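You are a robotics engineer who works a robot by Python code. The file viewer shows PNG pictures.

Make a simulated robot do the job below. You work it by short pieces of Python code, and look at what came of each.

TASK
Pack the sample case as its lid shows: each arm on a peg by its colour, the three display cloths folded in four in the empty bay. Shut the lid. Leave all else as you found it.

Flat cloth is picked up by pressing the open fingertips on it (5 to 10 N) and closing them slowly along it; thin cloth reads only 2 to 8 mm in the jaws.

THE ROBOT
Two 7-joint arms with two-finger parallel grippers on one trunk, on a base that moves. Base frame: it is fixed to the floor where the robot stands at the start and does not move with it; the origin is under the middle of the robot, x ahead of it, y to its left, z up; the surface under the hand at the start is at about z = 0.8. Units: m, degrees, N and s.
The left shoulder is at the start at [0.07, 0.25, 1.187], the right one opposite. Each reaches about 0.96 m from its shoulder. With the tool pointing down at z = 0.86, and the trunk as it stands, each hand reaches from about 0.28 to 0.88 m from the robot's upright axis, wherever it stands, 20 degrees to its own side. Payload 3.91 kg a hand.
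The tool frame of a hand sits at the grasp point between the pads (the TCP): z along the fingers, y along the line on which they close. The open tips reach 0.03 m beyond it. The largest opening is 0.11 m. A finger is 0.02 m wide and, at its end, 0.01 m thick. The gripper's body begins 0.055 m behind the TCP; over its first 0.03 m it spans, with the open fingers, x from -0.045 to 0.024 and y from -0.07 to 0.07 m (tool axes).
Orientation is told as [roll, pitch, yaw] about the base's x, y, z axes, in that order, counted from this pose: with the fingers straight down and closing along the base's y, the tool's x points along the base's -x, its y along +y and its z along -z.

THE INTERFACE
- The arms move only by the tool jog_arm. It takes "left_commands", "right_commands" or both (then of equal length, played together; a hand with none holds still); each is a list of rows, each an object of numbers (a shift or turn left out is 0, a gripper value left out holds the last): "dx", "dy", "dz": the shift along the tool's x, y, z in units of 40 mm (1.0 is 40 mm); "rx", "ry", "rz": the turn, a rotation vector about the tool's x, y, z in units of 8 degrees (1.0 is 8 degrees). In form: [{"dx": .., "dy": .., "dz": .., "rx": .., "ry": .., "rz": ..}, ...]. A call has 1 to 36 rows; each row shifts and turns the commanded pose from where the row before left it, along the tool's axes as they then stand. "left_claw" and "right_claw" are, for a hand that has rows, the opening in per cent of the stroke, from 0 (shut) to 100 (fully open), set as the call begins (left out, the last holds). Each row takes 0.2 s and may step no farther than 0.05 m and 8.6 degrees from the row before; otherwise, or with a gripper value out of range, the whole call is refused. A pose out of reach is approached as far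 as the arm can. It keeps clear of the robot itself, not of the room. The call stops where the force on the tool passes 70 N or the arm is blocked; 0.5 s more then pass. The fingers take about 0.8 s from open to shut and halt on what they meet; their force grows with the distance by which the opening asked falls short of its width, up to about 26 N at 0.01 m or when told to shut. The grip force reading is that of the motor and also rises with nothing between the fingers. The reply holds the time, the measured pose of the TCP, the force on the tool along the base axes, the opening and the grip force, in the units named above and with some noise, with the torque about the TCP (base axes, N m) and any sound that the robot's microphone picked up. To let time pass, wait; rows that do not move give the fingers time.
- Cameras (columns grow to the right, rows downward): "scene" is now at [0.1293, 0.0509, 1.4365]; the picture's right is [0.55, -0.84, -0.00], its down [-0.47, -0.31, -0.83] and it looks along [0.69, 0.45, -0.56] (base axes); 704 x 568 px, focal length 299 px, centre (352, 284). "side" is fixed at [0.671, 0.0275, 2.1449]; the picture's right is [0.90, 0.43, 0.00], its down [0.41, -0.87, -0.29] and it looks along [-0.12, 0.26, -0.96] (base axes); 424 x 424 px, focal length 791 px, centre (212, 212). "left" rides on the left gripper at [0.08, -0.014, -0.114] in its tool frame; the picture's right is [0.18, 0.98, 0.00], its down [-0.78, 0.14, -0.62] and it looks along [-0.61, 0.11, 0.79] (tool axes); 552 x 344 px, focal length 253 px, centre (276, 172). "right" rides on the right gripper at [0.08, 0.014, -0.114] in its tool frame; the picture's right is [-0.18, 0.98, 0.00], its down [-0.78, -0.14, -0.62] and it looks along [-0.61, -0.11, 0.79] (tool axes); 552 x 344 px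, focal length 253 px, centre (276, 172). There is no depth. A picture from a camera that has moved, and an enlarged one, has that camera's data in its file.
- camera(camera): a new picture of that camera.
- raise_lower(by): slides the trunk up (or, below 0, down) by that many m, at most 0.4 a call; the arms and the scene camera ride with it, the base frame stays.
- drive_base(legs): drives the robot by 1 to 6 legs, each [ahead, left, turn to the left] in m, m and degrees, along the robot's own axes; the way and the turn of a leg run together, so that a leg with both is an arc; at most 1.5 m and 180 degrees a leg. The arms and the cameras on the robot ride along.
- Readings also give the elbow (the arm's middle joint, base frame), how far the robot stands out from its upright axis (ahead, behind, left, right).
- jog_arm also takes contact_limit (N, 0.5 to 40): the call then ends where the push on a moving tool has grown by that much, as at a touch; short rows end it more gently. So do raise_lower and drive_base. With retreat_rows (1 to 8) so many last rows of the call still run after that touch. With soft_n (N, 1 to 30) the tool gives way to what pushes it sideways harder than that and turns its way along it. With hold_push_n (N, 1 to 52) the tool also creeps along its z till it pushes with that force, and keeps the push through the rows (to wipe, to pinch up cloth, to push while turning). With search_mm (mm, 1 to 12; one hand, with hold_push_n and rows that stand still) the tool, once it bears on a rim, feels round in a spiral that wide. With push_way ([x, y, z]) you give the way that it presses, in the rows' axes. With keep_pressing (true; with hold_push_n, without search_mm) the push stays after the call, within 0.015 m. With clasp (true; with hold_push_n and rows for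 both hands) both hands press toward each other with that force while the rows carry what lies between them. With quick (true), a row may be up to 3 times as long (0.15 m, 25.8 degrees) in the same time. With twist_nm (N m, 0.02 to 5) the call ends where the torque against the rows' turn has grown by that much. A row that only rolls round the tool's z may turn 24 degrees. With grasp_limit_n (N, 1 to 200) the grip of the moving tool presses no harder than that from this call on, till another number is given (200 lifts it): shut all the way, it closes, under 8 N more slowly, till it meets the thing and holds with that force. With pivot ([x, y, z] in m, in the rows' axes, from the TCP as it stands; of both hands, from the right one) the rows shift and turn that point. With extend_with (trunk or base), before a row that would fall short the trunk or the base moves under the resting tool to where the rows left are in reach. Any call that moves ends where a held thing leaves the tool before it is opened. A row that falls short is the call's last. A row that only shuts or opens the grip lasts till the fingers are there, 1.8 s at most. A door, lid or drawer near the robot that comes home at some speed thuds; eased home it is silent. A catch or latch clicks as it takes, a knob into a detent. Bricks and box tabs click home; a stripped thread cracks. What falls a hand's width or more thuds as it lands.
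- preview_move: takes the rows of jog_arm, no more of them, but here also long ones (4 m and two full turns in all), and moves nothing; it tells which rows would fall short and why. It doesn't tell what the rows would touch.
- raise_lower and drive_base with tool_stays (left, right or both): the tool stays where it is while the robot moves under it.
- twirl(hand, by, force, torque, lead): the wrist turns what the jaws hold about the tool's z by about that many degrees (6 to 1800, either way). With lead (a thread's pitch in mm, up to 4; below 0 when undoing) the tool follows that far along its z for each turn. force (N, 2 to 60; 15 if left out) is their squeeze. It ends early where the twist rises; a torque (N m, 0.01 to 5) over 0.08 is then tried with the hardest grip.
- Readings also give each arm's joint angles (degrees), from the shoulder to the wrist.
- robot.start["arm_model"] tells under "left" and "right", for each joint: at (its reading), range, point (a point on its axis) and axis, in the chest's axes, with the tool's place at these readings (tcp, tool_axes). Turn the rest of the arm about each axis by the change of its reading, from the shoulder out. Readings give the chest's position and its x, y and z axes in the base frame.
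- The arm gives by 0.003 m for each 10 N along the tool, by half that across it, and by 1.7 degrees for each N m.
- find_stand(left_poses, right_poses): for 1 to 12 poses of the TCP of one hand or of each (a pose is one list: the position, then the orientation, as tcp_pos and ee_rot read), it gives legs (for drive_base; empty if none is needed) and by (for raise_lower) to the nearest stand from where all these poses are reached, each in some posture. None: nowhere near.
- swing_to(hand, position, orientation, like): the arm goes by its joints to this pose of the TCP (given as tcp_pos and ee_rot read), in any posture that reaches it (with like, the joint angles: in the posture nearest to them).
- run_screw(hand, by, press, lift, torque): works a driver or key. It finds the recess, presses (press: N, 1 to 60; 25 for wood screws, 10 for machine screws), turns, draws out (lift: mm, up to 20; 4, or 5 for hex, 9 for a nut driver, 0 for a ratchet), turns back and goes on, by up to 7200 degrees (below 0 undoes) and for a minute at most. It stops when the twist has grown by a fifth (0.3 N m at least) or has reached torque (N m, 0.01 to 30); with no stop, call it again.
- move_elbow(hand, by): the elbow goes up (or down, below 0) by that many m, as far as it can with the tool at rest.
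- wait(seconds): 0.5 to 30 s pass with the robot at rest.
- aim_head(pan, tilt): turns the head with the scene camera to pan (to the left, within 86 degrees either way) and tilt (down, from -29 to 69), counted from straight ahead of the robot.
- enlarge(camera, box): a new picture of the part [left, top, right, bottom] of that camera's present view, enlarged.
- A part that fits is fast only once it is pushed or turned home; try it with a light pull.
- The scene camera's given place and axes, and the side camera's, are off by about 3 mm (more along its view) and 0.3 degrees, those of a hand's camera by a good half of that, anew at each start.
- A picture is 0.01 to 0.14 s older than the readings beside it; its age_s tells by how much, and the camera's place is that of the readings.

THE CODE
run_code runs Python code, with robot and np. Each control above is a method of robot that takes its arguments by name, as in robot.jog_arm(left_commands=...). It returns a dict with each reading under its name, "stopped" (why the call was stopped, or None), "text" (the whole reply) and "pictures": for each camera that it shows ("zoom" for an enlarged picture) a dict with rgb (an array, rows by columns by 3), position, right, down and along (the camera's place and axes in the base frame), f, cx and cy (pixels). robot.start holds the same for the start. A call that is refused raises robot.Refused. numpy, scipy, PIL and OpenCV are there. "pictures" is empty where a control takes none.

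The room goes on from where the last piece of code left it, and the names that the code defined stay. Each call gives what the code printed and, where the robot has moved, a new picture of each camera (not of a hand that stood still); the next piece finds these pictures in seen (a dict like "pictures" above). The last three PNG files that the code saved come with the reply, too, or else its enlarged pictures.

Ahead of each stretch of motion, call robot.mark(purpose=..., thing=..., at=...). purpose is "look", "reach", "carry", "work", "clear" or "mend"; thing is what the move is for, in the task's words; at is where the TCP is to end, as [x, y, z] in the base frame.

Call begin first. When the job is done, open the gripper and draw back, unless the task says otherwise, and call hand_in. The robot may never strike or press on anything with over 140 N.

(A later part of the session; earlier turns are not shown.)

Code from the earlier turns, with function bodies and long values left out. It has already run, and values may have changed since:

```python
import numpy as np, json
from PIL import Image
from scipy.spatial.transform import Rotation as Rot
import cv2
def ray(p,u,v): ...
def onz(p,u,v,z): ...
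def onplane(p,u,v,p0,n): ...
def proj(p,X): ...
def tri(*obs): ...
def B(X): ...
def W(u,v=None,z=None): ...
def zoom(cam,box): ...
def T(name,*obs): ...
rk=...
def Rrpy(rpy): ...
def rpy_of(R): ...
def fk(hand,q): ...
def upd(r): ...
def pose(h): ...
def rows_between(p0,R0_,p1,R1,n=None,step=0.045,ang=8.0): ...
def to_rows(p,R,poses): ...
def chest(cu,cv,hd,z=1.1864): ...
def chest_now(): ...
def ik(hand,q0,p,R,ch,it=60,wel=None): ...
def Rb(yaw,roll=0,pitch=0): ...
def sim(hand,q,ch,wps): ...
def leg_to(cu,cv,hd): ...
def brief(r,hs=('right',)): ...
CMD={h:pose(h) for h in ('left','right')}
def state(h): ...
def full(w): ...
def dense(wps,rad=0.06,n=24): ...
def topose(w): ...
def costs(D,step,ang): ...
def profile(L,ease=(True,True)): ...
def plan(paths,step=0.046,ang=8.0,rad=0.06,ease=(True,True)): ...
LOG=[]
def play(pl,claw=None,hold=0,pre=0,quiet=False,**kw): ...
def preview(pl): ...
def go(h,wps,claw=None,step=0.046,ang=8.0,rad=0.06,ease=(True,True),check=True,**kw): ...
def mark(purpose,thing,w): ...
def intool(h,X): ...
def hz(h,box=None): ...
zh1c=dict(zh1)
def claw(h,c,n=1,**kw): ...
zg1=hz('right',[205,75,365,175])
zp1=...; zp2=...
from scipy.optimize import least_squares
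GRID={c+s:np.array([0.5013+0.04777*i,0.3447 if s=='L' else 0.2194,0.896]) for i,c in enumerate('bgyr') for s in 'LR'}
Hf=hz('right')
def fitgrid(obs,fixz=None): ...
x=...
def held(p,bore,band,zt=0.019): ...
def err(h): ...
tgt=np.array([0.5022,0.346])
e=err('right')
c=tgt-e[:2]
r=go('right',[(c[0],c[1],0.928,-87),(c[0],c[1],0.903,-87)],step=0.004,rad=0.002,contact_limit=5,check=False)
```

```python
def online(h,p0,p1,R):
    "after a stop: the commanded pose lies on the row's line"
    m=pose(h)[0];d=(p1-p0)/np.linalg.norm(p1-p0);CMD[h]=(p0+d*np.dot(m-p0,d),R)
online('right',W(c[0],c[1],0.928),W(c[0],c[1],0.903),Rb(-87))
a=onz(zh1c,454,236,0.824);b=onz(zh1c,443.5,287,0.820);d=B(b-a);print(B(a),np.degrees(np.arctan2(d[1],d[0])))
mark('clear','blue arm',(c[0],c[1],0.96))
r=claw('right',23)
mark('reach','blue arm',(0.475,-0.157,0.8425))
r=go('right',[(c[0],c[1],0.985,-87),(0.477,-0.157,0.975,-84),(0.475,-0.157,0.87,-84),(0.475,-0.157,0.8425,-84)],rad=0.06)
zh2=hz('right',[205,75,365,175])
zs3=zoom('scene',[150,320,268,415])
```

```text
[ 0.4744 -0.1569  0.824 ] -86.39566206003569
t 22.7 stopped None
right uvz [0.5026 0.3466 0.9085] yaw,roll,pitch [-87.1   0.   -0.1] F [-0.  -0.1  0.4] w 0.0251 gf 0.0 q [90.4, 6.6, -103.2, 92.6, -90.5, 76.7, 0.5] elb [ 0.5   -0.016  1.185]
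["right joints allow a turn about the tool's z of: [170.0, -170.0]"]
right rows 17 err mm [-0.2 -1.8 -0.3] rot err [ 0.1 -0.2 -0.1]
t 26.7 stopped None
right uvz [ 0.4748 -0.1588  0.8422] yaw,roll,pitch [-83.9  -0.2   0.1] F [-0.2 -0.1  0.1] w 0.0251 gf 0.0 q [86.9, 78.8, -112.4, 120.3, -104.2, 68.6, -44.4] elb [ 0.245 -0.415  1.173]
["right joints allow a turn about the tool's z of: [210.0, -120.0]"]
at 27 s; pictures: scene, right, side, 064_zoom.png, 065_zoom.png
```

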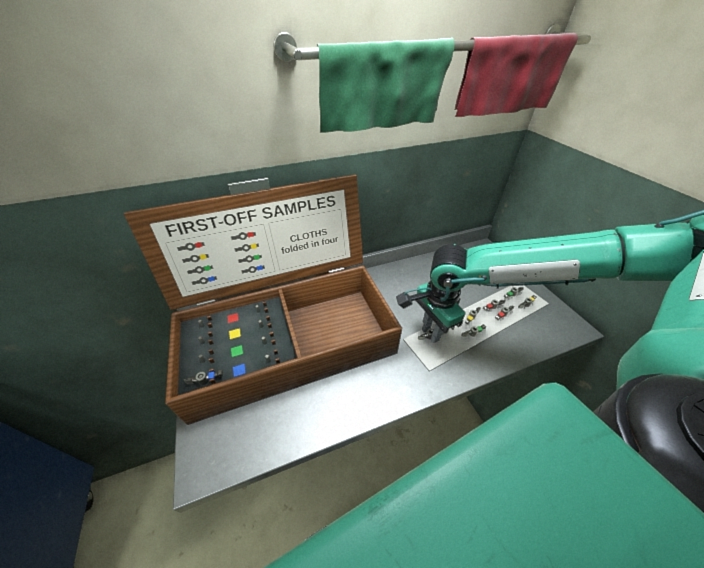

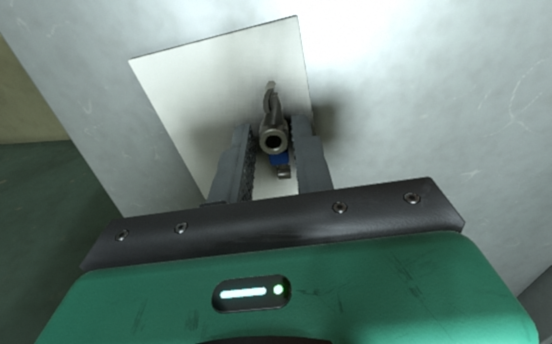

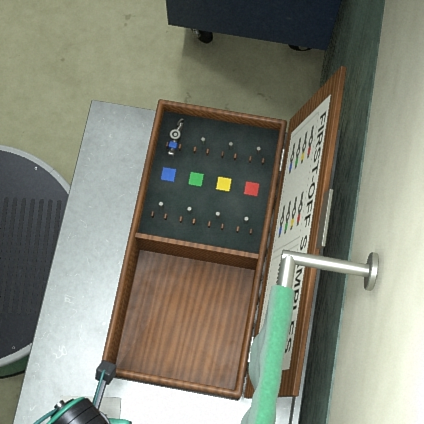

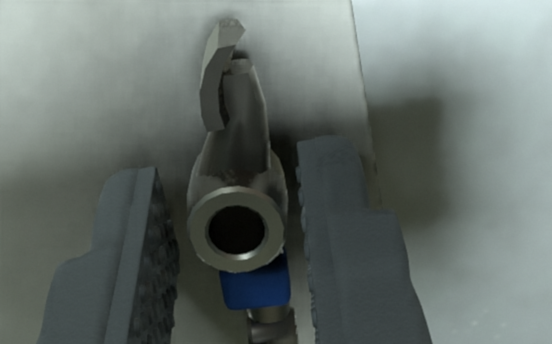

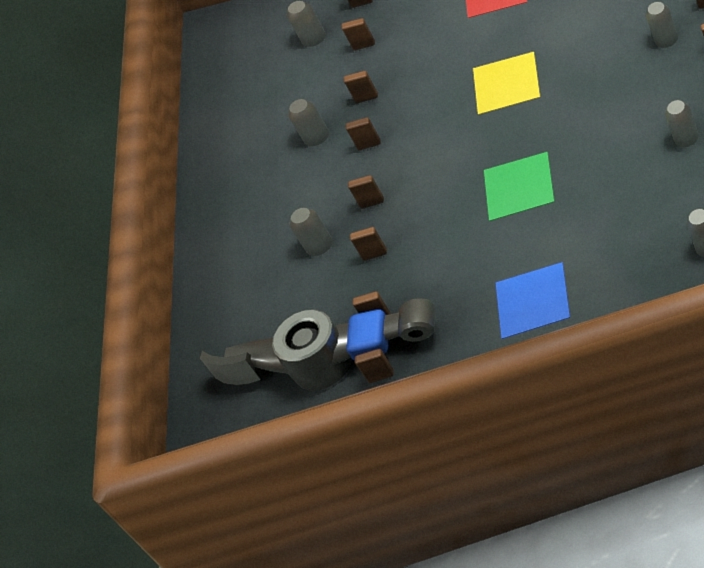

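```python
zs4=zoom('scene',[450,275,550,355])
r=claw('right',0)
zg1=hz('right',[205,75,365,175])
if 0.012<r['right_grip_width']<0.022:
    mark('carry','blue arm',(0.5027,0.2205,0.908))
    r=go('right',[(0.476,-0.157,0.98,-84),(0.50,0.10,0.98,-88),(0.503,0.187,0.962,-88)],rad=0.07)
    zp1=hz('right',[205,75,365,175]);zp2=hz('right',[215,0,455,150])
Image.fromarray(zs4['rgb']).save('a.png');Image.fromarray(zp1['rgb']).save('b.png');Image.fromarray(zp2['rgb']).save('c.png')
```

```text
t 27.2 stopped None
right uvz [ 0.4742 -0.1592  0.8423] yaw,roll,pitch [-83.9  -0.1   0.1] F [-0.  -0.1  0. ] w 0.0182 gf 25.7 q [88.7, 78.7, -114.7, 120.2, -104.1, 68.0, -44.4] elb [ 0.246 -0.415  1.177]
["right joints allow a turn about the tool's z of: [210.0, -120.0]"]
right rows 12 err mm [-0.1 -1.   0.1] rot err [ 0.1 -0.1  0.2]
t 30.2 stopped None
right uvz [0.5029 0.186  0.9621] yaw,roll,pitch [-88.2  -0.1   0.1] F [ 0.1 -0.1 -0.4] w 0.0182 gf 25.7 q [96.0, 30.3, -101.6, 112.8, -88.7, 80.1, -2.5] elb [ 0.475 -0.179  1.217]
["right joints allow a turn about the tool's z of: [170.0, -160.0]"]
at 30 s; pictures: scene, right, side, a.png, b.png, c.png
```

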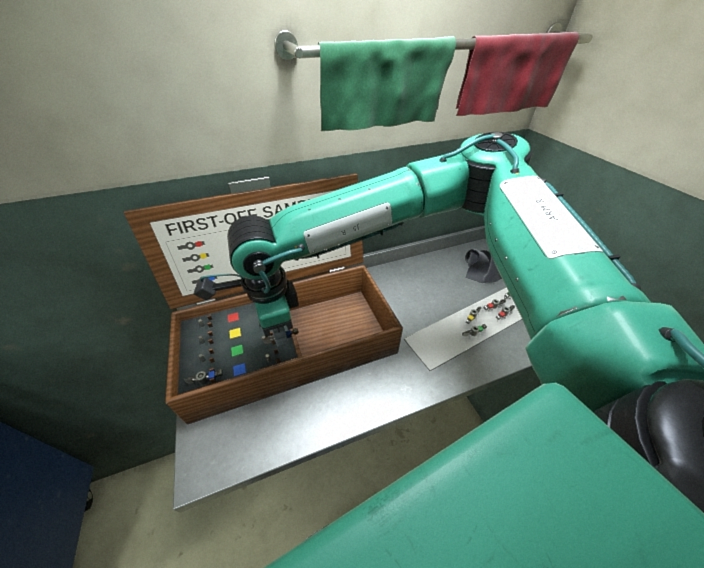

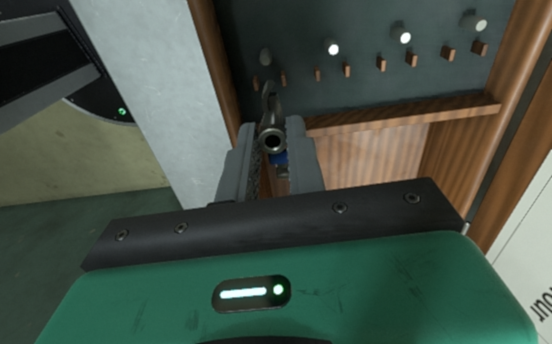

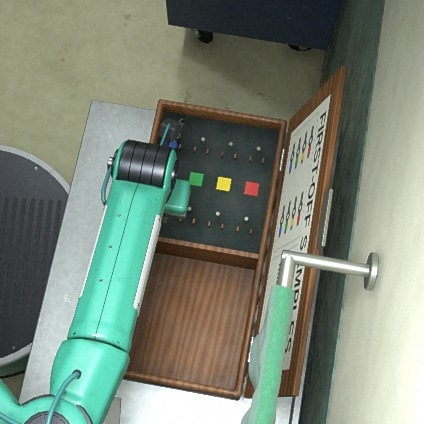

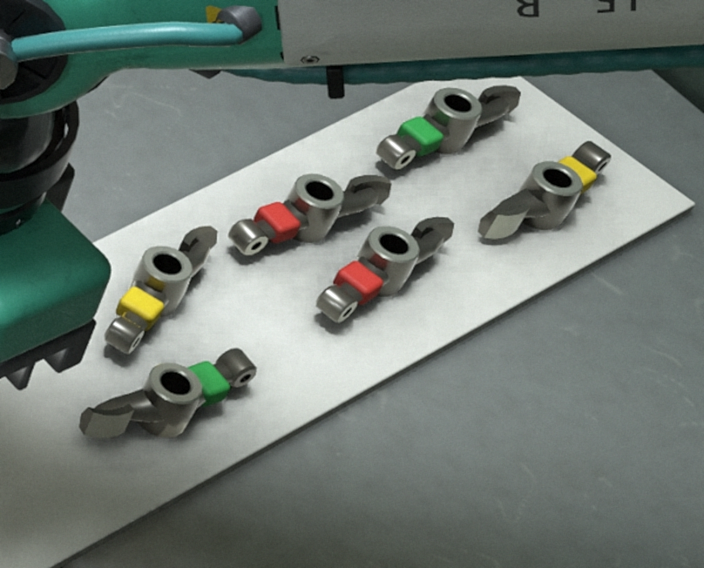

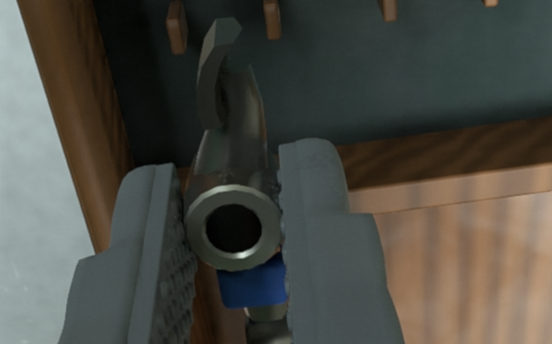

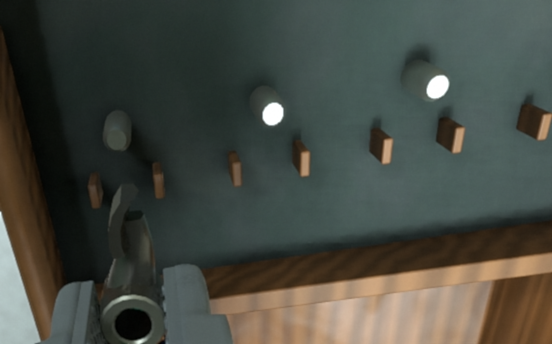

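```python
Hf=hz('right')
x=fitgrid({'bR':(zp2,116.5,138),'gR':(zp2,273,114),'yR':(zp2,437.5,86.5),'rR':(Hf,481,25.5)})
for k,uv in (('bR',(116.5,138)),('gR',(273,114)),('yR',(437.5,86.5))): print(k,B(onz(zp2,*uv,0.8865)))
a=held(zp1,(233.5,228),(253,286),0.0183)
def insert(peg,bore_tool,yaw,pitch=0,zseat=0.9075):
    R=Rb(yaw,0,pitch);off=B(R@np.array([bore_tool[0],bore_tool[1],0.030]))
    t=np.array(peg)-off[:2];e=err('right')
    go('right',[(t[0]-e[0],t[1]-e[1],zseat+0.045,yaw,0,pitch),(t[0]-e[0],t[1]-e[1],zseat+0.025,yaw,0,pitch)],step=0.025,rad=0.02,quiet=True)
    e=err('right');c=t-e[:2];print('err',e*1000)
    r=go('right',[(c[0],c[1],zseat+0.020,yaw,0,pitch),(c[0],c[1],zseat-0.004,yaw,0,pitch)],step=0.004,rad=0.002,contact_limit=5,check=False)
    if r['stopped']: online('right',W(c[0],c[1],zseat+0.02),W(c[0],c[1],zseat-0.004),R)
    return r
pg=B(onz(zp2,116.5,138,0.8865))[:2]
r=insert(pg,a,-90.5)
zp3=hz('right',[205,75,365,175])
for k,uv in dict(g1=(174,381),y1=(167,264),r1=(319,190),r2=(394,243),g2=(458,102),y2=(557,177)).items():
    T(k,(zs4,*uv),(rk[k][0],*rk[k][1]));print('   ',B(onz(zs4,*uv,0.827)))
```

```text
shift mm [ 0.0528  0.3302 -9.6301] yaw 0.1619375589010705 res [ 0.02  0.16 -0.03 -0.25 -0.01  0.05  0.01  0.05]
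bR [0.5017 0.2198 0.8865]
gR [0.5495 0.2196 0.8865]
yR [0.5972 0.2199 0.8865]
bore in tool [ 0.0015 -0.0003  0.0183] band [-0.0156  0.0008  0.004 ] angle 2.857677198877004
err [-0.2759 -1.8258 -0.5   ]
right rows 9 err mm [ 0.1 -0.7  4.2] rot err [-0.1  0.  -0.1]
t 33.3 stopped stopped in row 9 (right hand): the force on the tool changed by as much as was asked; the commanded pose now lies on the row's line, as far along as the tool got
right uvz [0.5024 0.2194 0.9077] yaw,roll,pitch [-90.4  -0.   -0.1] F [-0.3  0.2 -0.3] w 0.0182 gf 26.1 q [91.1, 24.6, -104.7, 108.4, -93.9, 76.0, 2.0] elb [ 0.488 -0.141  1.189]
["right joints allow a turn about the tool's z of: [170.0, -170.0]", "stopped in row 9 (right hand): the force on the tool changed by as much as was asked; the commanded pose now lies on the row's line, as far along as the tool got"]
g1 [ 0.4953 -0.1429  0.8322] [ 0.4428 -0.2639  0.8322] [0.0009 0.0009]
    [ 0.4466 -0.2681  0.827 ]
y1 [ 0.5473 -0.1614  0.8321] [ 0.4884 -0.295   0.8321] [0.0007 0.0007]
    [ 0.4923 -0.2993  0.827 ]
r1 [ 0.5768 -0.2331  0.8319] [ 0.4988 -0.3718  0.8319] [0.0008 0.0008]
    [ 0.5029 -0.3768  0.827 ]
r2 [ 0.5481 -0.2482  0.8329] [ 0.4672 -0.3792  0.8329] [0.0006 0.0006]
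    [ 0.4713 -0.385   0.827 ]
g2 [ 0.6164 -0.3083  0.8321] [ 0.518  -0.4547  0.8321] [0.0007 0.0007]
    [ 0.5222 -0.4605  0.827 ]
y2 [ 0.5738 -0.3257  0.8326] [ 0.4723 -0.4606  0.8326] [0.0006 0.0006]
    [ 0.4764 -0.467   0.827 ]
at 33 s; pictures: scene, right, side, 079_zoom.png
```

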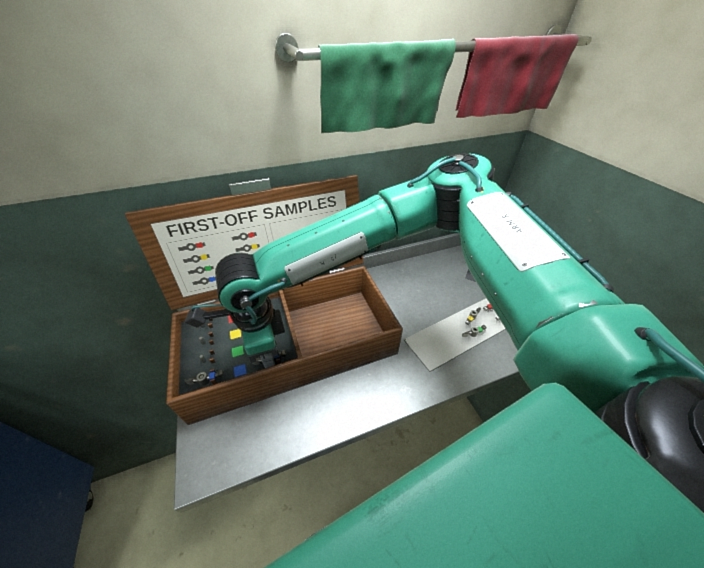

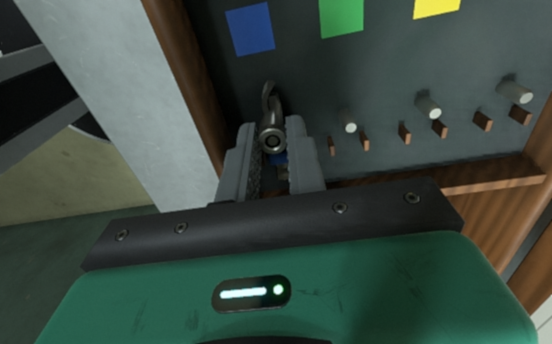

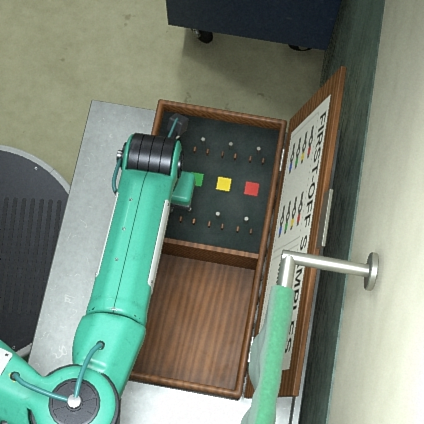

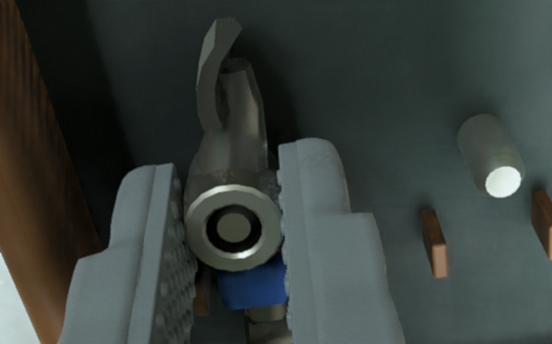

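```python
def release_and_reach(thing_old,thing_new,tgt,yaw,zh=0.885,op=23):
    s=state('right')
    mark('clear',thing_old,(s[0],s[1],0.96))
    r=robot.jog_arm(right_commands=[{'dx':0.}],right_claw=op);upd(r)
    mark('reach',thing_new,(tgt[0],tgt[1],0.8425))
    return go('right',[(s[0]-(0.012 if s[5] else 0),s[1],0.985,s[3],0,s[5]),(tgt[0],tgt[1]+0.01,0.975,yaw),(tgt[0],tgt[1]+0.001,zh,yaw)],rad=0.06)
r=release_and_reach('blue arm','green arm',(0.4444,-0.262),-86)
zh1=hz('right',[205,55,365,155])
```

```text
right rows 15 err mm [-0.6 -1.  -0.8] rot err [-0.1  0.2  0.2]
t 38.1 stopped None
right uvz [ 0.4438 -0.262   0.8842] yaw,roll,pitch [-86.2   0.2  -0.1] F [-0.3 -0.   0.2] w 0.0251 gf 0.0 q [95.3, 95.4, -113.6, 119.8, -99.7, 74.2, -60.7] elb [ 0.133 -0.441  1.178]
["right joints allow a turn about the tool's z of: [230.0, -110.0]"]
at 38 s; pictures: scene, right, side, 084_zoom.png
```

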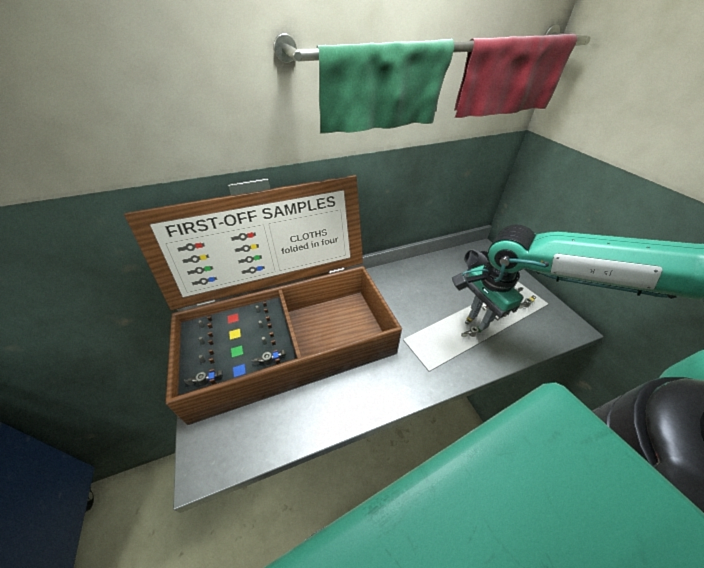

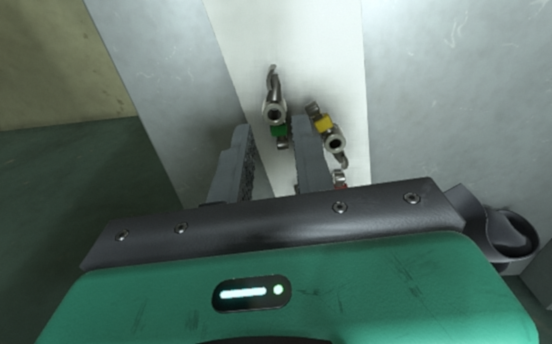

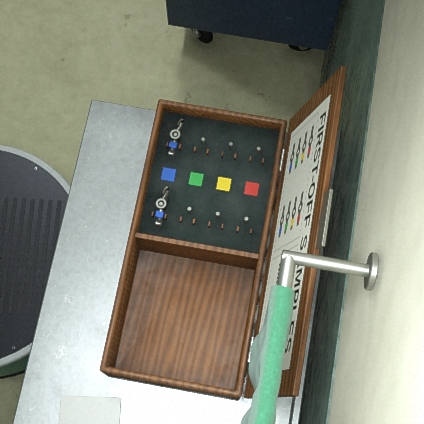

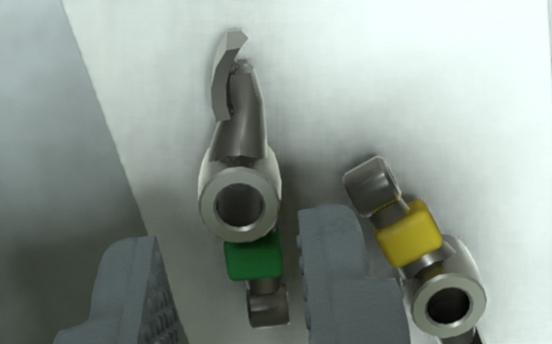

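```python
def rock(p,bore,band,adj=None,z=0.824):
    a=B(onz(p,*bore,z));d=B(onz(p,*band,z-0.004))-a;h=np.degrees(np.arctan2(d[1],d[0]));s='pos %s band heading %.1f'%(a,h)
    if adj is not None:
        d=B(onz(p,*adj,z-0.005))-a;s+=' adj heading %.1f len %.4f'%(np.degrees(np.arctan2(d[1],d[0])),np.linalg.norm(d[:2]))
    print(s);return a[:2],h
g1,hg=rock(zh1,(238.5,205),(254,263),(268,312))
y1,hy=rock(zh1,(449,305),(410,237),(372,190))
print('adj corners',B(onz(zh1,343,178,0.814)),B(onz(zh1,361,214,0.814)),B(onz(zh1,349,190,0.819)))
```

```text
pos [ 0.4443 -0.2629  0.824 ] band heading -84.4 adj heading -83.4 len 0.0310
pos [ 0.4902 -0.2934  0.824 ] band heading 117.2 adj heading 120.4 len 0.0330
adj corners [ 0.4677 -0.2637  0.814 ] [ 0.4714 -0.2729  0.814 ] [ 0.4685 -0.2644  0.819 ]
at 38 s; pictures: none, as the robot has not moved
```

```python
from scipy.ndimage import map_coordinates,gaussian_filter
def ringscore(g,p,c,R,radii):
    th=np.linspace(0,2*np.pi,72,endpoint=False);e=np.outer(np.cos(th),R[:,0])+np.outer(np.sin(th),R[:,1]);s=0
    for rad,signed in radii:
        a=proj(p,c+e*(rad-0.0004));b=proj(p,c+e*(rad+0.0004))
        d=map_coordinates(g,[b[:,1]-.5,b[:,0]-.5],order=1,mode='nearest')-map_coordinates(g,[a[:,1]-.5,a[:,0]-.5],order=1,mode='nearest')
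        s+=np.mean(np.sqrt(np.abs(d))*(np.sign(d) if signed else 1))
    return s
def findbore(p,c0,R=None,span=0.005):
    g=gaussian_filter(p['rgb'].astype(float).mean(2),0.8);R=np.eye(3) if R is None else R;c=np.array(c0)
    for st,sp in ((0.0005,span),(0.0001,0.0006)):
        xs=np.arange(-sp,sp+1e-9,st)
        best=max((ringscore(g,p,c+R[:,0]*i+R[:,1]*j,R,((0.005,1),(0.0085,0))),i,j) for i in xs for j in xs)
        c=c+R[:,0]*best[1]+R[:,1]*best[2]
    return c
HUE=dict(r=0,y=26,g=68,b=110)
def findband(p,col,near):
    hsv=cv2.cvtColor(p['rgb'],cv2.COLOR_RGB2HSV);dh=np.abs((hsv[...,0].astype(int)-HUE[col]+90)%180-90)
    m=((dh<13)&(hsv[...,1]>130)&(hsv[...,2]>35)).astype(np.uint8);m=cv2.morphologyEx(m,cv2.MORPH_OPEN,np.ones((5,5),np.uint8))
    n,l,st,ce=cv2.connectedComponentsWithStats(m);c=[(np.linalg.norm(ce[i]-near),i) for i in range(1,n) if st[i,4]>300]
    return ce[min(c)[1]]+0.5
def heldauto(p,col,zt=0.0185):
    P,R=p['tcp'];c=findbore(p,P+R[:,2]*zt,R,0.004);uv=proj(p,c)[0];b=findband(p,col,uv+[14,55])
    a=R.T@(c-P);d=R.T@(onplane(p,*b,P+R[:,2]*(zt+0.004),R[:,2])-P)-a;ang=np.degrees(np.arctan2(d[1],-d[0]))
    print('held bore px',uv.round(1),'band px',b.round(1),'tool',a,'ang',round(ang,1));return a,ang
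heldauto(zp1,'b');heldauto(zp3,'b')
print(B(findbore(zh1,W(0.4444,-0.262,0.824))))
def descend_grip(pos,yaw,zg=0.8428):
    e=err('right');t=np.array(pos)-e[:2]
    go('right',[(t[0],t[1],0.866,yaw),(t[0],t[1],zg-e[2]*0.5,yaw)],step=0.025,rad=0.02,quiet=True,check=False)
    r=claw('right',0);return 0.012<r['right_grip_width']<0.022
PEGT={'gL':(0.5499,0.3459),'yL':(0.5976,0.3461),'rL':(0.6454,0.3463),'gR':(0.5495,0.2197),'yR':(0.5972,0.2199),'rR':(0.645,0.220)}
def carry_over(name,k,a,ang,pitch=0,zseat=0.9075):
    s=state('right');pg=PEGT[k];yaw=-90-ang
    off=B(Rb(yaw,0,pitch)@np.array([a[0],a[1],0.030]));t=np.array(pg)-off[:2]+[0.0003,0.0015]
    mark('carry',name,(t[0],t[1],zseat))
    return go('right',[(s[0],s[1],0.975,s[3]),(0.52,0.06,0.98,-90+0.15*(s[3]+90),0,pitch*0.5),(t[0]-(0.006 if pitch else 0),t[1],0.98,yaw,0,pitch),(t[0],t[1],zseat+0.026,yaw,0,pitch)],rad=0.06)
ok=descend_grip(g1+[-0.0013,0],-84.4)
zg1=hz('right',[205,75,365,175]);a,ang=heldauto(zg1,'g')
if ok:
    r=carry_over('green arm','gL',a,ang)
    zp1=hz('right',[205,75,365,175]);a,ang=heldauto(zp1,'g')
```

```text
held bore px [233.5 229. ] band px [256.  287.6] tool [ 0.0012 -0.0004  0.0185] ang 4.8
held bore px [234.  229.1] band px [255.1 287.8] tool [ 0.0011 -0.0004  0.0185] ang 3.8
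[ 0.4447 -0.263   0.824 ]
t 39.5 stopped None
right uvz [ 0.4439 -0.263   0.8432] yaw,roll,pitch [-84.2   0.2   0. ] F [-0.1  0.2  0.2] w 0.0182 gf 26.1 q [91.0, 93.0, -116.3, 117.3, -102.1, 67.5, -61.7] elb [ 0.149 -0.439  1.179]
["right joints allow a turn about the tool's z of: [230.0, -110.0]"]
held bore px [236.2 234. ] band px [256.6 296.1] tool [ 0.     -0.0002  0.0185] ang 2.8
right rows 19 err mm [ 0.9 -2.1  0.6] rot err [-0.2  0.  -0.2]
t 44.4 stopped None
right uvz [0.5513 0.3453 0.9341] yaw,roll,pitch [-92.6  -0.   -0.2] F [ 0.1  0.2 -0.4] w 0.0182 gf 26.0 q [91.8, 6.8, -101.3, 85.5, -87.7, 78.9, -1.6] elb [ 0.5   -0.018  1.196]
["right joints allow a turn about the tool's z of: [170.0, -170.0]"]
held bore px [236. 234.] band px [251.6 292.5] tool [-0.      0.0001  0.0185] ang 0.2
at 44 s; pictures: scene, right, side, 088_zoom.png, 091_zoom.png
```

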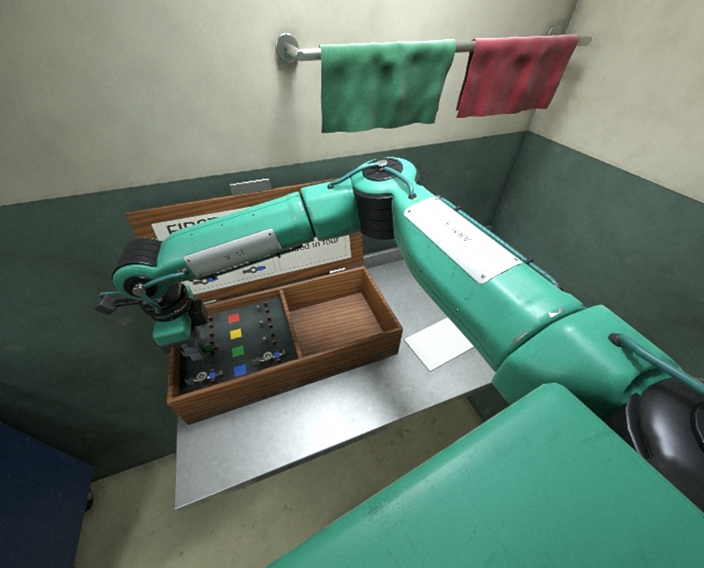

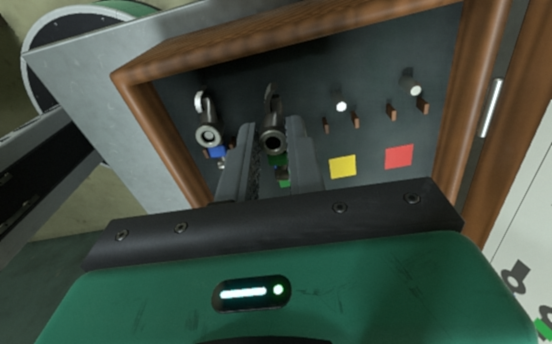

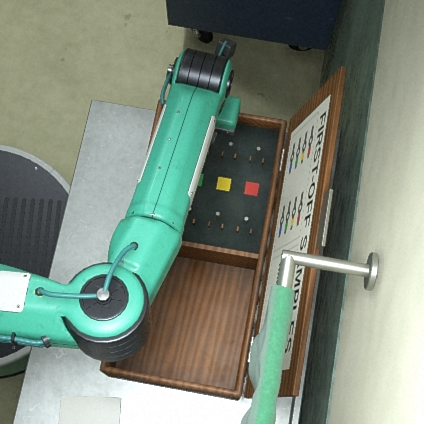

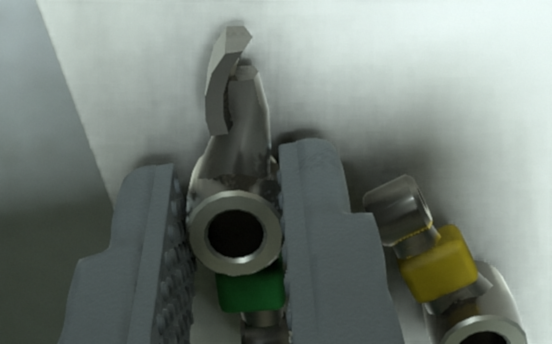

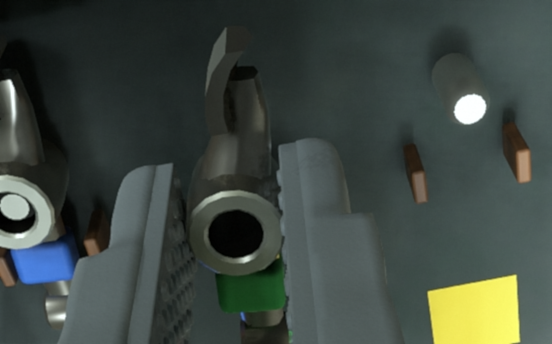

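```python
print('check yL',B(onz(zp1,469,108,0.8863)))
def seat(k,a,yaw,pitch=0,zseat=0.9075):
    R=Rb(yaw,0,pitch);off=B(R@np.array([a[0],a[1],0.030]));t=np.array(PEGT[k])-off[:2];c=t-err('right')[:2]
    r=go('right',[(c[0],c[1],zseat+0.020,yaw,0,pitch),(c[0],c[1],zseat-0.004,yaw,0,pitch)],step=0.004,rad=0.002,contact_limit=5,check=False)
    if r['stopped']: online('right',W(c[0],c[1],zseat+0.02),W(c[0],c[1],zseat-0.004),R)
    return pose('right')[0][2]<zseat+0.003
ok=seat('gL',a,-91)
zp3=hz('right',[205,75,365,175])
if ok:
    r=release_and_reach('green arm','yellow arm',y1,-241)
    zh1=hz('right',[205,55,365,155])
```

```text
check yL [0.5984 0.3456 0.8863]
right rows 10 err mm [ 1.2 -1.9  5.2] rot err [-0.2 -0.1  0.2]
t 46.9 stopped stopped in row 10 (right hand): the force on the tool changed by as much as was asked; the commanded pose now lies on the row's line, as far along as the tool got
right uvz [0.5501 0.3461 0.9087] yaw,roll,pitch [-91.2  -0.1  -0.2] F [2.4 1.  0.8] w 0.0182 gf 26.6 q [89.8, 6.3, -102.6, 84.9, -89.5, 77.4, -2.8] elb [ 0.499 -0.015  1.182]
["right joints allow a turn about the tool's z of: [180.0, -160.0]", "stopped in row 10 (right hand): the force on the tool changed by as much as was asked; the commanded pose now lies on the row's line, as far along as the tool got"]
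right rows 23 err mm [ 1.1 -2.2  0. ] rot err [-0.1  0.2  0.1]
t 53.1 stopped None
right uvz [ 0.4913 -0.2946  0.885 ] yaw,roll,pitch [118.9  -0.2  -0. ] F [ 0.3 -0.1  0.3] w 0.0251 gf 0.1 q [90.7, 91.1, -107.9, 109.8, -96.3, 73.9, 88.2] elb [ 0.164 -0.437  1.181]
["right joints allow a turn about the tool's z of: [80.0, -260.0]"]
at 53 s; pictures: scene, right, side, 094_zoom.png, 098_zoom.png
```

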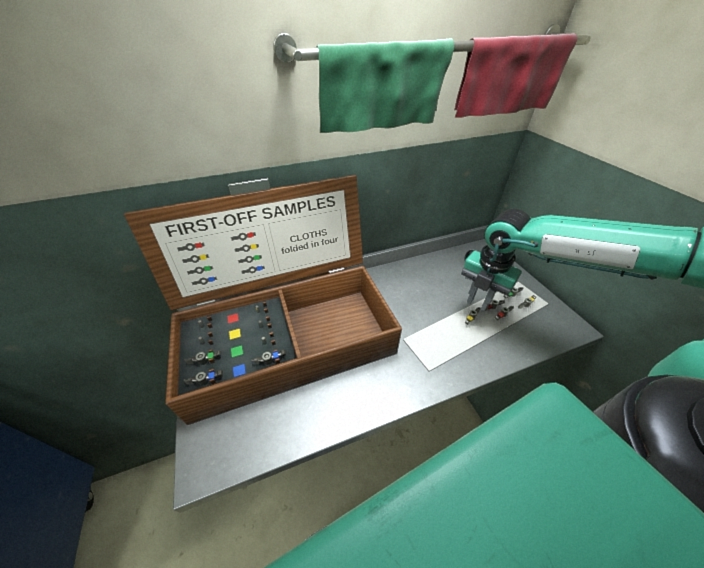

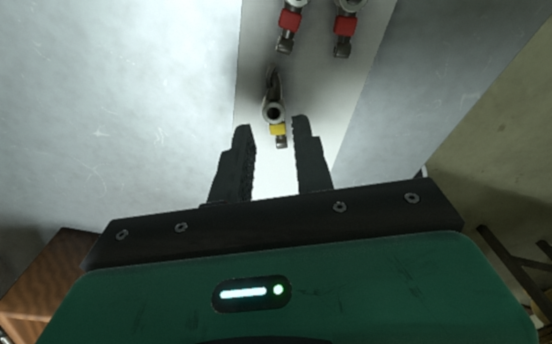

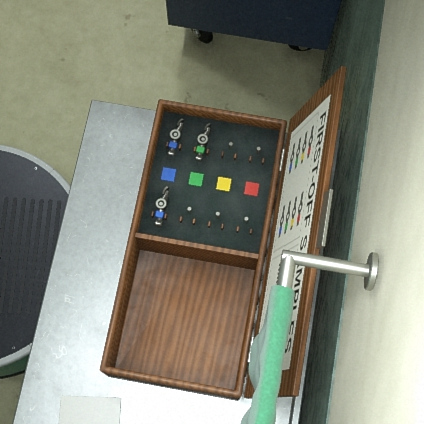

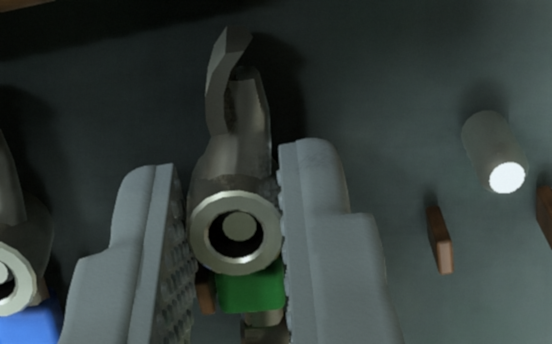

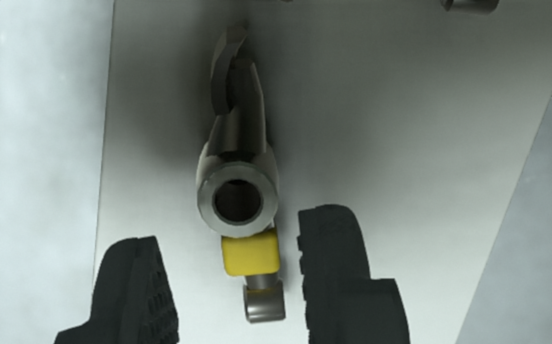

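```python
zred=hz('right',[240,0,400,100])
pos,hd=rock(zh1,(237.5,200),(250,257),(265,306))
def pick_and_seat(name,col,pos,yaw,k,pitch=0,zseat=0.9075,zg=0.8428):
    global zg1,zp1,zp3
    ok=descend_grip(pos,yaw,zg)
    zg1=hz('right',[205,75,365,175]);a,ang=heldauto(zg1,col)
    if not ok or np.abs(a[:2]).max()>0.0035: print('check the grip');return False
    carry_over(name,k,a,ang*0.5,pitch,zseat)
    zp1=hz('right',[205,75,365,175]);a,ang=heldauto(zp1,col)
    if np.abs(a[:2]).max()>0.0035 or abs(ang)>12: print('check the hold');return False
    ok=seat(k,a,-90-ang,pitch,zseat)
    zp3=hz('right',[205,75,365,175]);return ok
PEGT['yL']=(0.5980,0.3459)
ok=pick_and_seat('yellow arm','y',pos,-241.5,'yL');print(ok)
Image.fromarray(zred['rgb']).save('a.png');Image.fromarray(zp3['rgb']).save('b.png')
```

```text
pos [ 0.4904 -0.2954  0.824 ] band heading 118.5 adj heading 120.9 len 0.0304
t 54.5 stopped None
right uvz [ 0.49   -0.2946  0.8428] yaw,roll,pitch [118.4  -0.1   0. ] F [-0.1 -0.1  0.3] w 0.0182 gf 25.7 q [86.4, 89.0, -110.1, 107.8, -97.9, 67.5, 89.3] elb [ 0.176 -0.435  1.179]
["right joints allow a turn about the tool's z of: [80.0, -260.0]"]
held bore px [234.8 231.3] band px [252.7 287.2] tool [0.0006 0.0009 0.0185] ang 2.2
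right rows 27 err mm [-0.3 -2.5  0.2] rot err [ 0.   0.1 -0.1]
t 61.0 stopped None
right uvz [0.5971 0.3443 0.9337] yaw,roll,pitch [-91.    0.1  -0. ] F [-0.   0.2 -0.1] w 0.0182 gf 26.1 q [88.7, 6.2, -97.2, 77.1, -89.8, 82.3, -10.6] elb [ 0.5   -0.014  1.174]
["right joints allow a turn about the tool's z of: [180.0, -160.0]"]
held bore px [234.7 229.4] band px [253.3 287.4] tool [ 0.001  -0.0001  0.0185] ang 2.4
right rows 10 err mm [ 0.1 -1.7  5.5] rot err [-0.  -0.1 -0.3]
t 63.4 stopped stopped in row 10 (right hand): the force on the tool changed by as much as was asked; the commanded pose now lies on the row's line, as far along as the tool got
right uvz [0.5984 0.3457 0.909 ] yaw,roll,pitch [-92.1  -0.1   0. ] F [ 1.3 -0.   0.3] w 0.0182 gf 25.7 q [86.8, 5.6, -98.3, 75.8, -91.1, 80.8, -10.0] elb [ 0.499 -0.01   1.161]
["right joints allow a turn about the tool's z of: [180.0, -160.0]", "stopped in row 10 (right hand): the force on the tool changed by as much as was asked; the commanded pose now lies on the row's line, as far along as the tool got"]
True
at 63 s; pictures: scene, right, side, a.png, b.png
```

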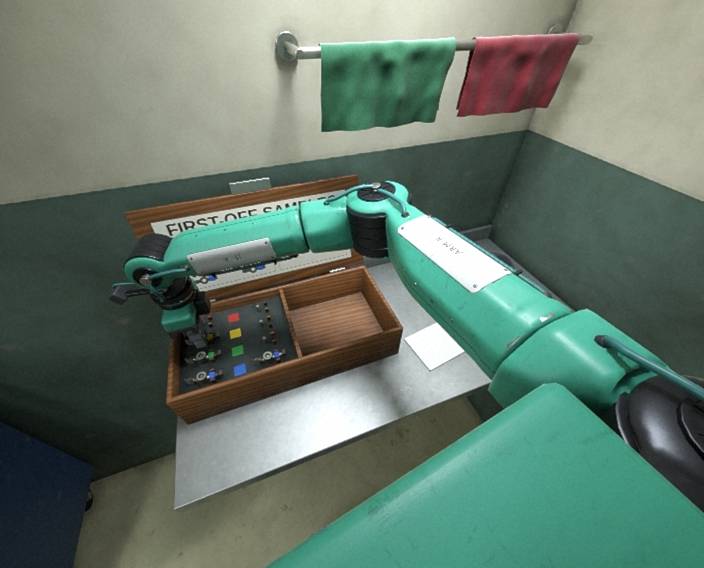

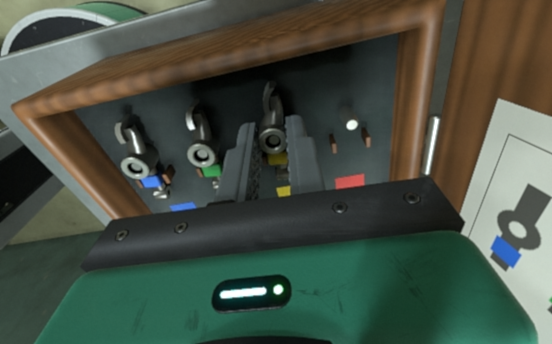

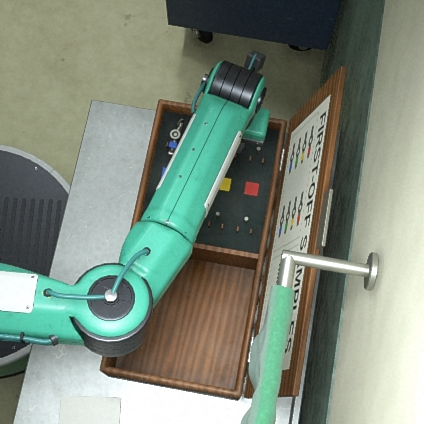

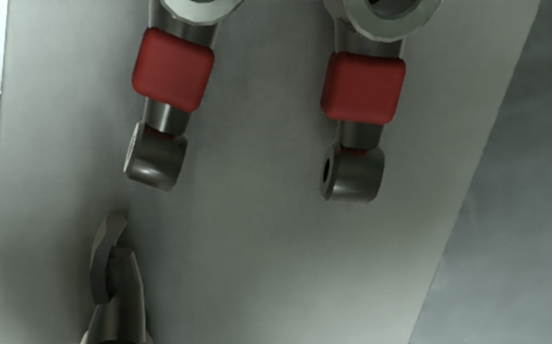

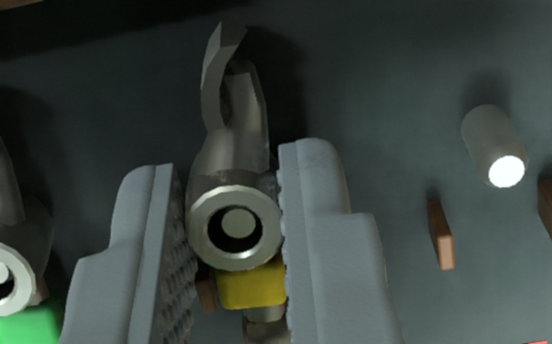

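```python
Hf=hz('right');print('card BL predicted',proj(Hf,W(0.694,0.367,0.927)),'seen (497,99)', B(onz(Hf,497,99,0.927)))
P,R=Hf['tcp']
for uv in ((103,218),(431,178),(80,268),(466,226),(540,322),(36,343)):
    print(uv,R.T@(onplane(Hf,*uv,P+R[:,0]*0.024,R[:,0])-P))
print('rL',B(onz(zp3,506.5,171,0.8863)))
r=release_and_reach('yellow arm','red arm',(0.4685,-0.3785),-254)
zh1=hz('right',[205,55,365,155])
```

```text
card BL predicted [[496.3175 102.1612]] seen (497,99) [0.6939 0.3684 0.927 ]
(103, 218) [ 0.024  -0.0556 -0.054 ]
(431, 178) [ 0.024   0.0532 -0.0554]
(80, 268) [ 0.024  -0.0512 -0.0737]
(466, 226) [ 0.024   0.0529 -0.0737]
(540, 322) [ 0.024   0.0531 -0.0952]
(36, 343) [ 0.024  -0.0495 -0.0926]
rL [0.6466 0.3455 0.8863]
right rows 25 err mm [ 2.  -1.9 -0.6] rot err [ 0.1 -0.1 -0.3]
t 70.3 stopped None
right uvz [ 0.4705 -0.3794  0.8844] yaw,roll,pitch [106.3   0.1  -0.1] F [-0.2 -0.1  0.3] w 0.0251 gf 0.1 q [88.8, 97.6, -105.5, 103.0, -93.6, 73.5, 87.0] elb [ 0.118 -0.441  1.181]
["right joints allow a turn about the tool's z of: [80.0, -260.0]"]
at 70 s; pictures: scene, right, side, 114_zoom.png
```

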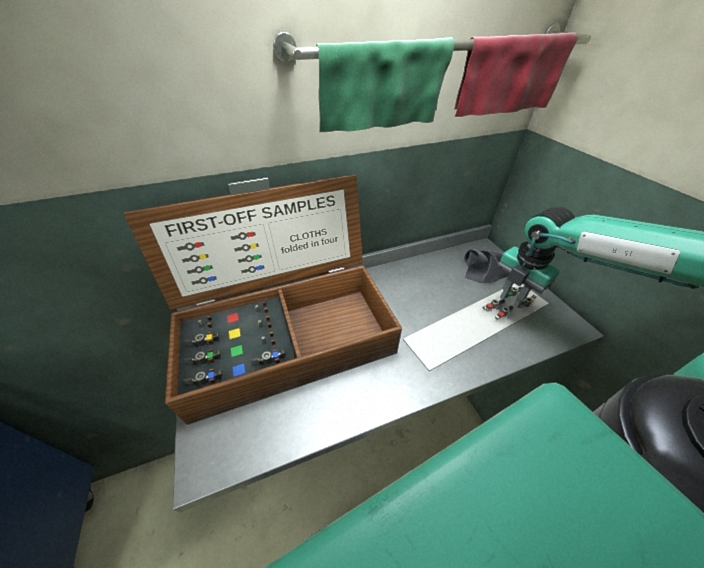

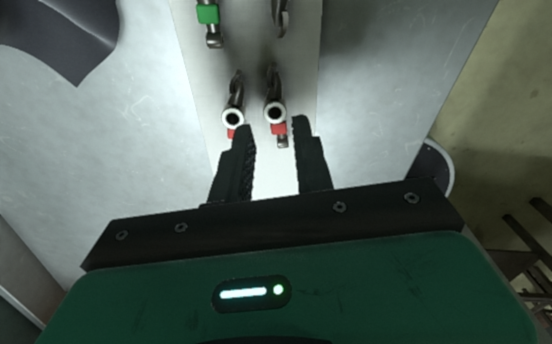

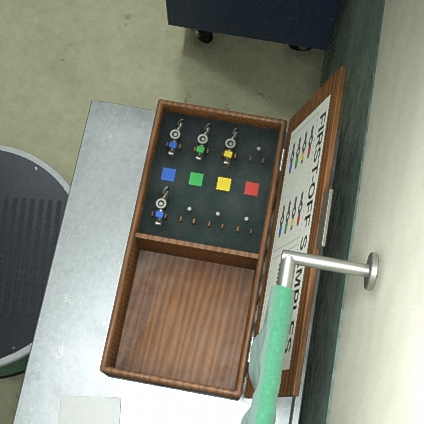

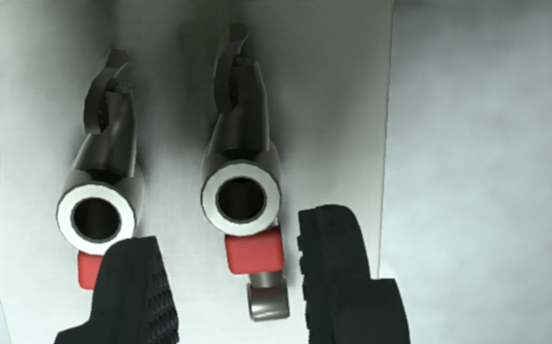

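```python
pos,hd=rock(zh1,(241.5,199),(254,255),(268,303))
r1p,_=rock(zh1,(96,219),(100,272))
d=pos-r1p;print('gap',np.linalg.norm(d)-0.018)
Hf=hz('right');print('g2 band',B(onz(Hf,208.5,15,0.82)),'adj',B(onz(Hf,213.5,41,0.818)))
PEGT['rL']=(0.6462,0.3457)
ok=pick_and_seat('red arm','r',pos+0.0009*d/np.linalg.norm(d),-253,'rL',pitch=-3);print(ok)
```

```text
pos [ 0.4689 -0.3804  0.824 ] band heading 106.3 adj heading 108.2 len 0.0298
pos [ 0.5    -0.3723  0.824 ] band heading 91.5
gap 0.014129531845493527
g2 band [ 0.5151 -0.4372  0.82  ] adj [ 0.5131 -0.4228  0.818 ]
t 71.7 stopped None
right uvz [ 0.4674 -0.3804  0.843 ] yaw,roll,pitch [107.3   0.2   0.1] F [0.2 0.  0.2] w 0.0182 gf 26.1 q [85.0, 95.7, -108.5, 101.1, -94.1, 66.8, 86.1] elb [ 0.13  -0.441  1.181]
["right joints allow a turn about the tool's z of: [80.0, -250.0]"]
held bore px [236.2 234.4] band px [251.2 290.5] tool [0.0004 0.0011 0.0185] ang 0.2
right rows 29 err mm [-0.6 -0.9 -0.5] rot err [ 0.   0.3 -0.2]
t 78.5 stopped None
right uvz [0.6432 0.3459 0.933 ] yaw,roll,pitch [-89.9   0.3  -3. ] F [ 0.2  0.3 -0.2] w 0.0182 gf 26.4 q [88.8, 4.4, -97.6, 69.3, -91.4, 81.0, -17.3] elb [ 0.498 -0.     1.174]
["right joints allow a turn about the tool's z of: [190.0, -150.0]"]
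held bore px [236.2 232.5] band px [251.1 289.4] tool [0.0001 0.     0.0185] ang -0.1
right rows 10 err mm [ 0.3 -0.9  5.9] rot err [-0.  0. -0.]
t 80.9 stopped stopped in row 9 (right hand): the force on the tool changed by as much as was asked; the commanded pose now lies on the row's line, as far along as the tool got
right uvz [0.6455 0.3456 0.9094] yaw,roll,pitch [-89.9   0.   -3. ] F [2.5 2.4 0.8] w 0.0182 gf 25.7 q [87.0, 3.8, -98.6, 67.9, -92.5, 79.6, -17.9] elb [0.498 0.003 1.162]
["right joints allow a turn about the tool's z of: [190.0, -150.0]", "stopped in row 9 (right hand): the force on the tool changed by as much as was asked; the commanded pose now lies on the row's line, as far along as the tool got"]
True
at 81 s; pictures: scene, right, side, 119_zoom.png, 122_zoom.png, 124_zoom.png
```

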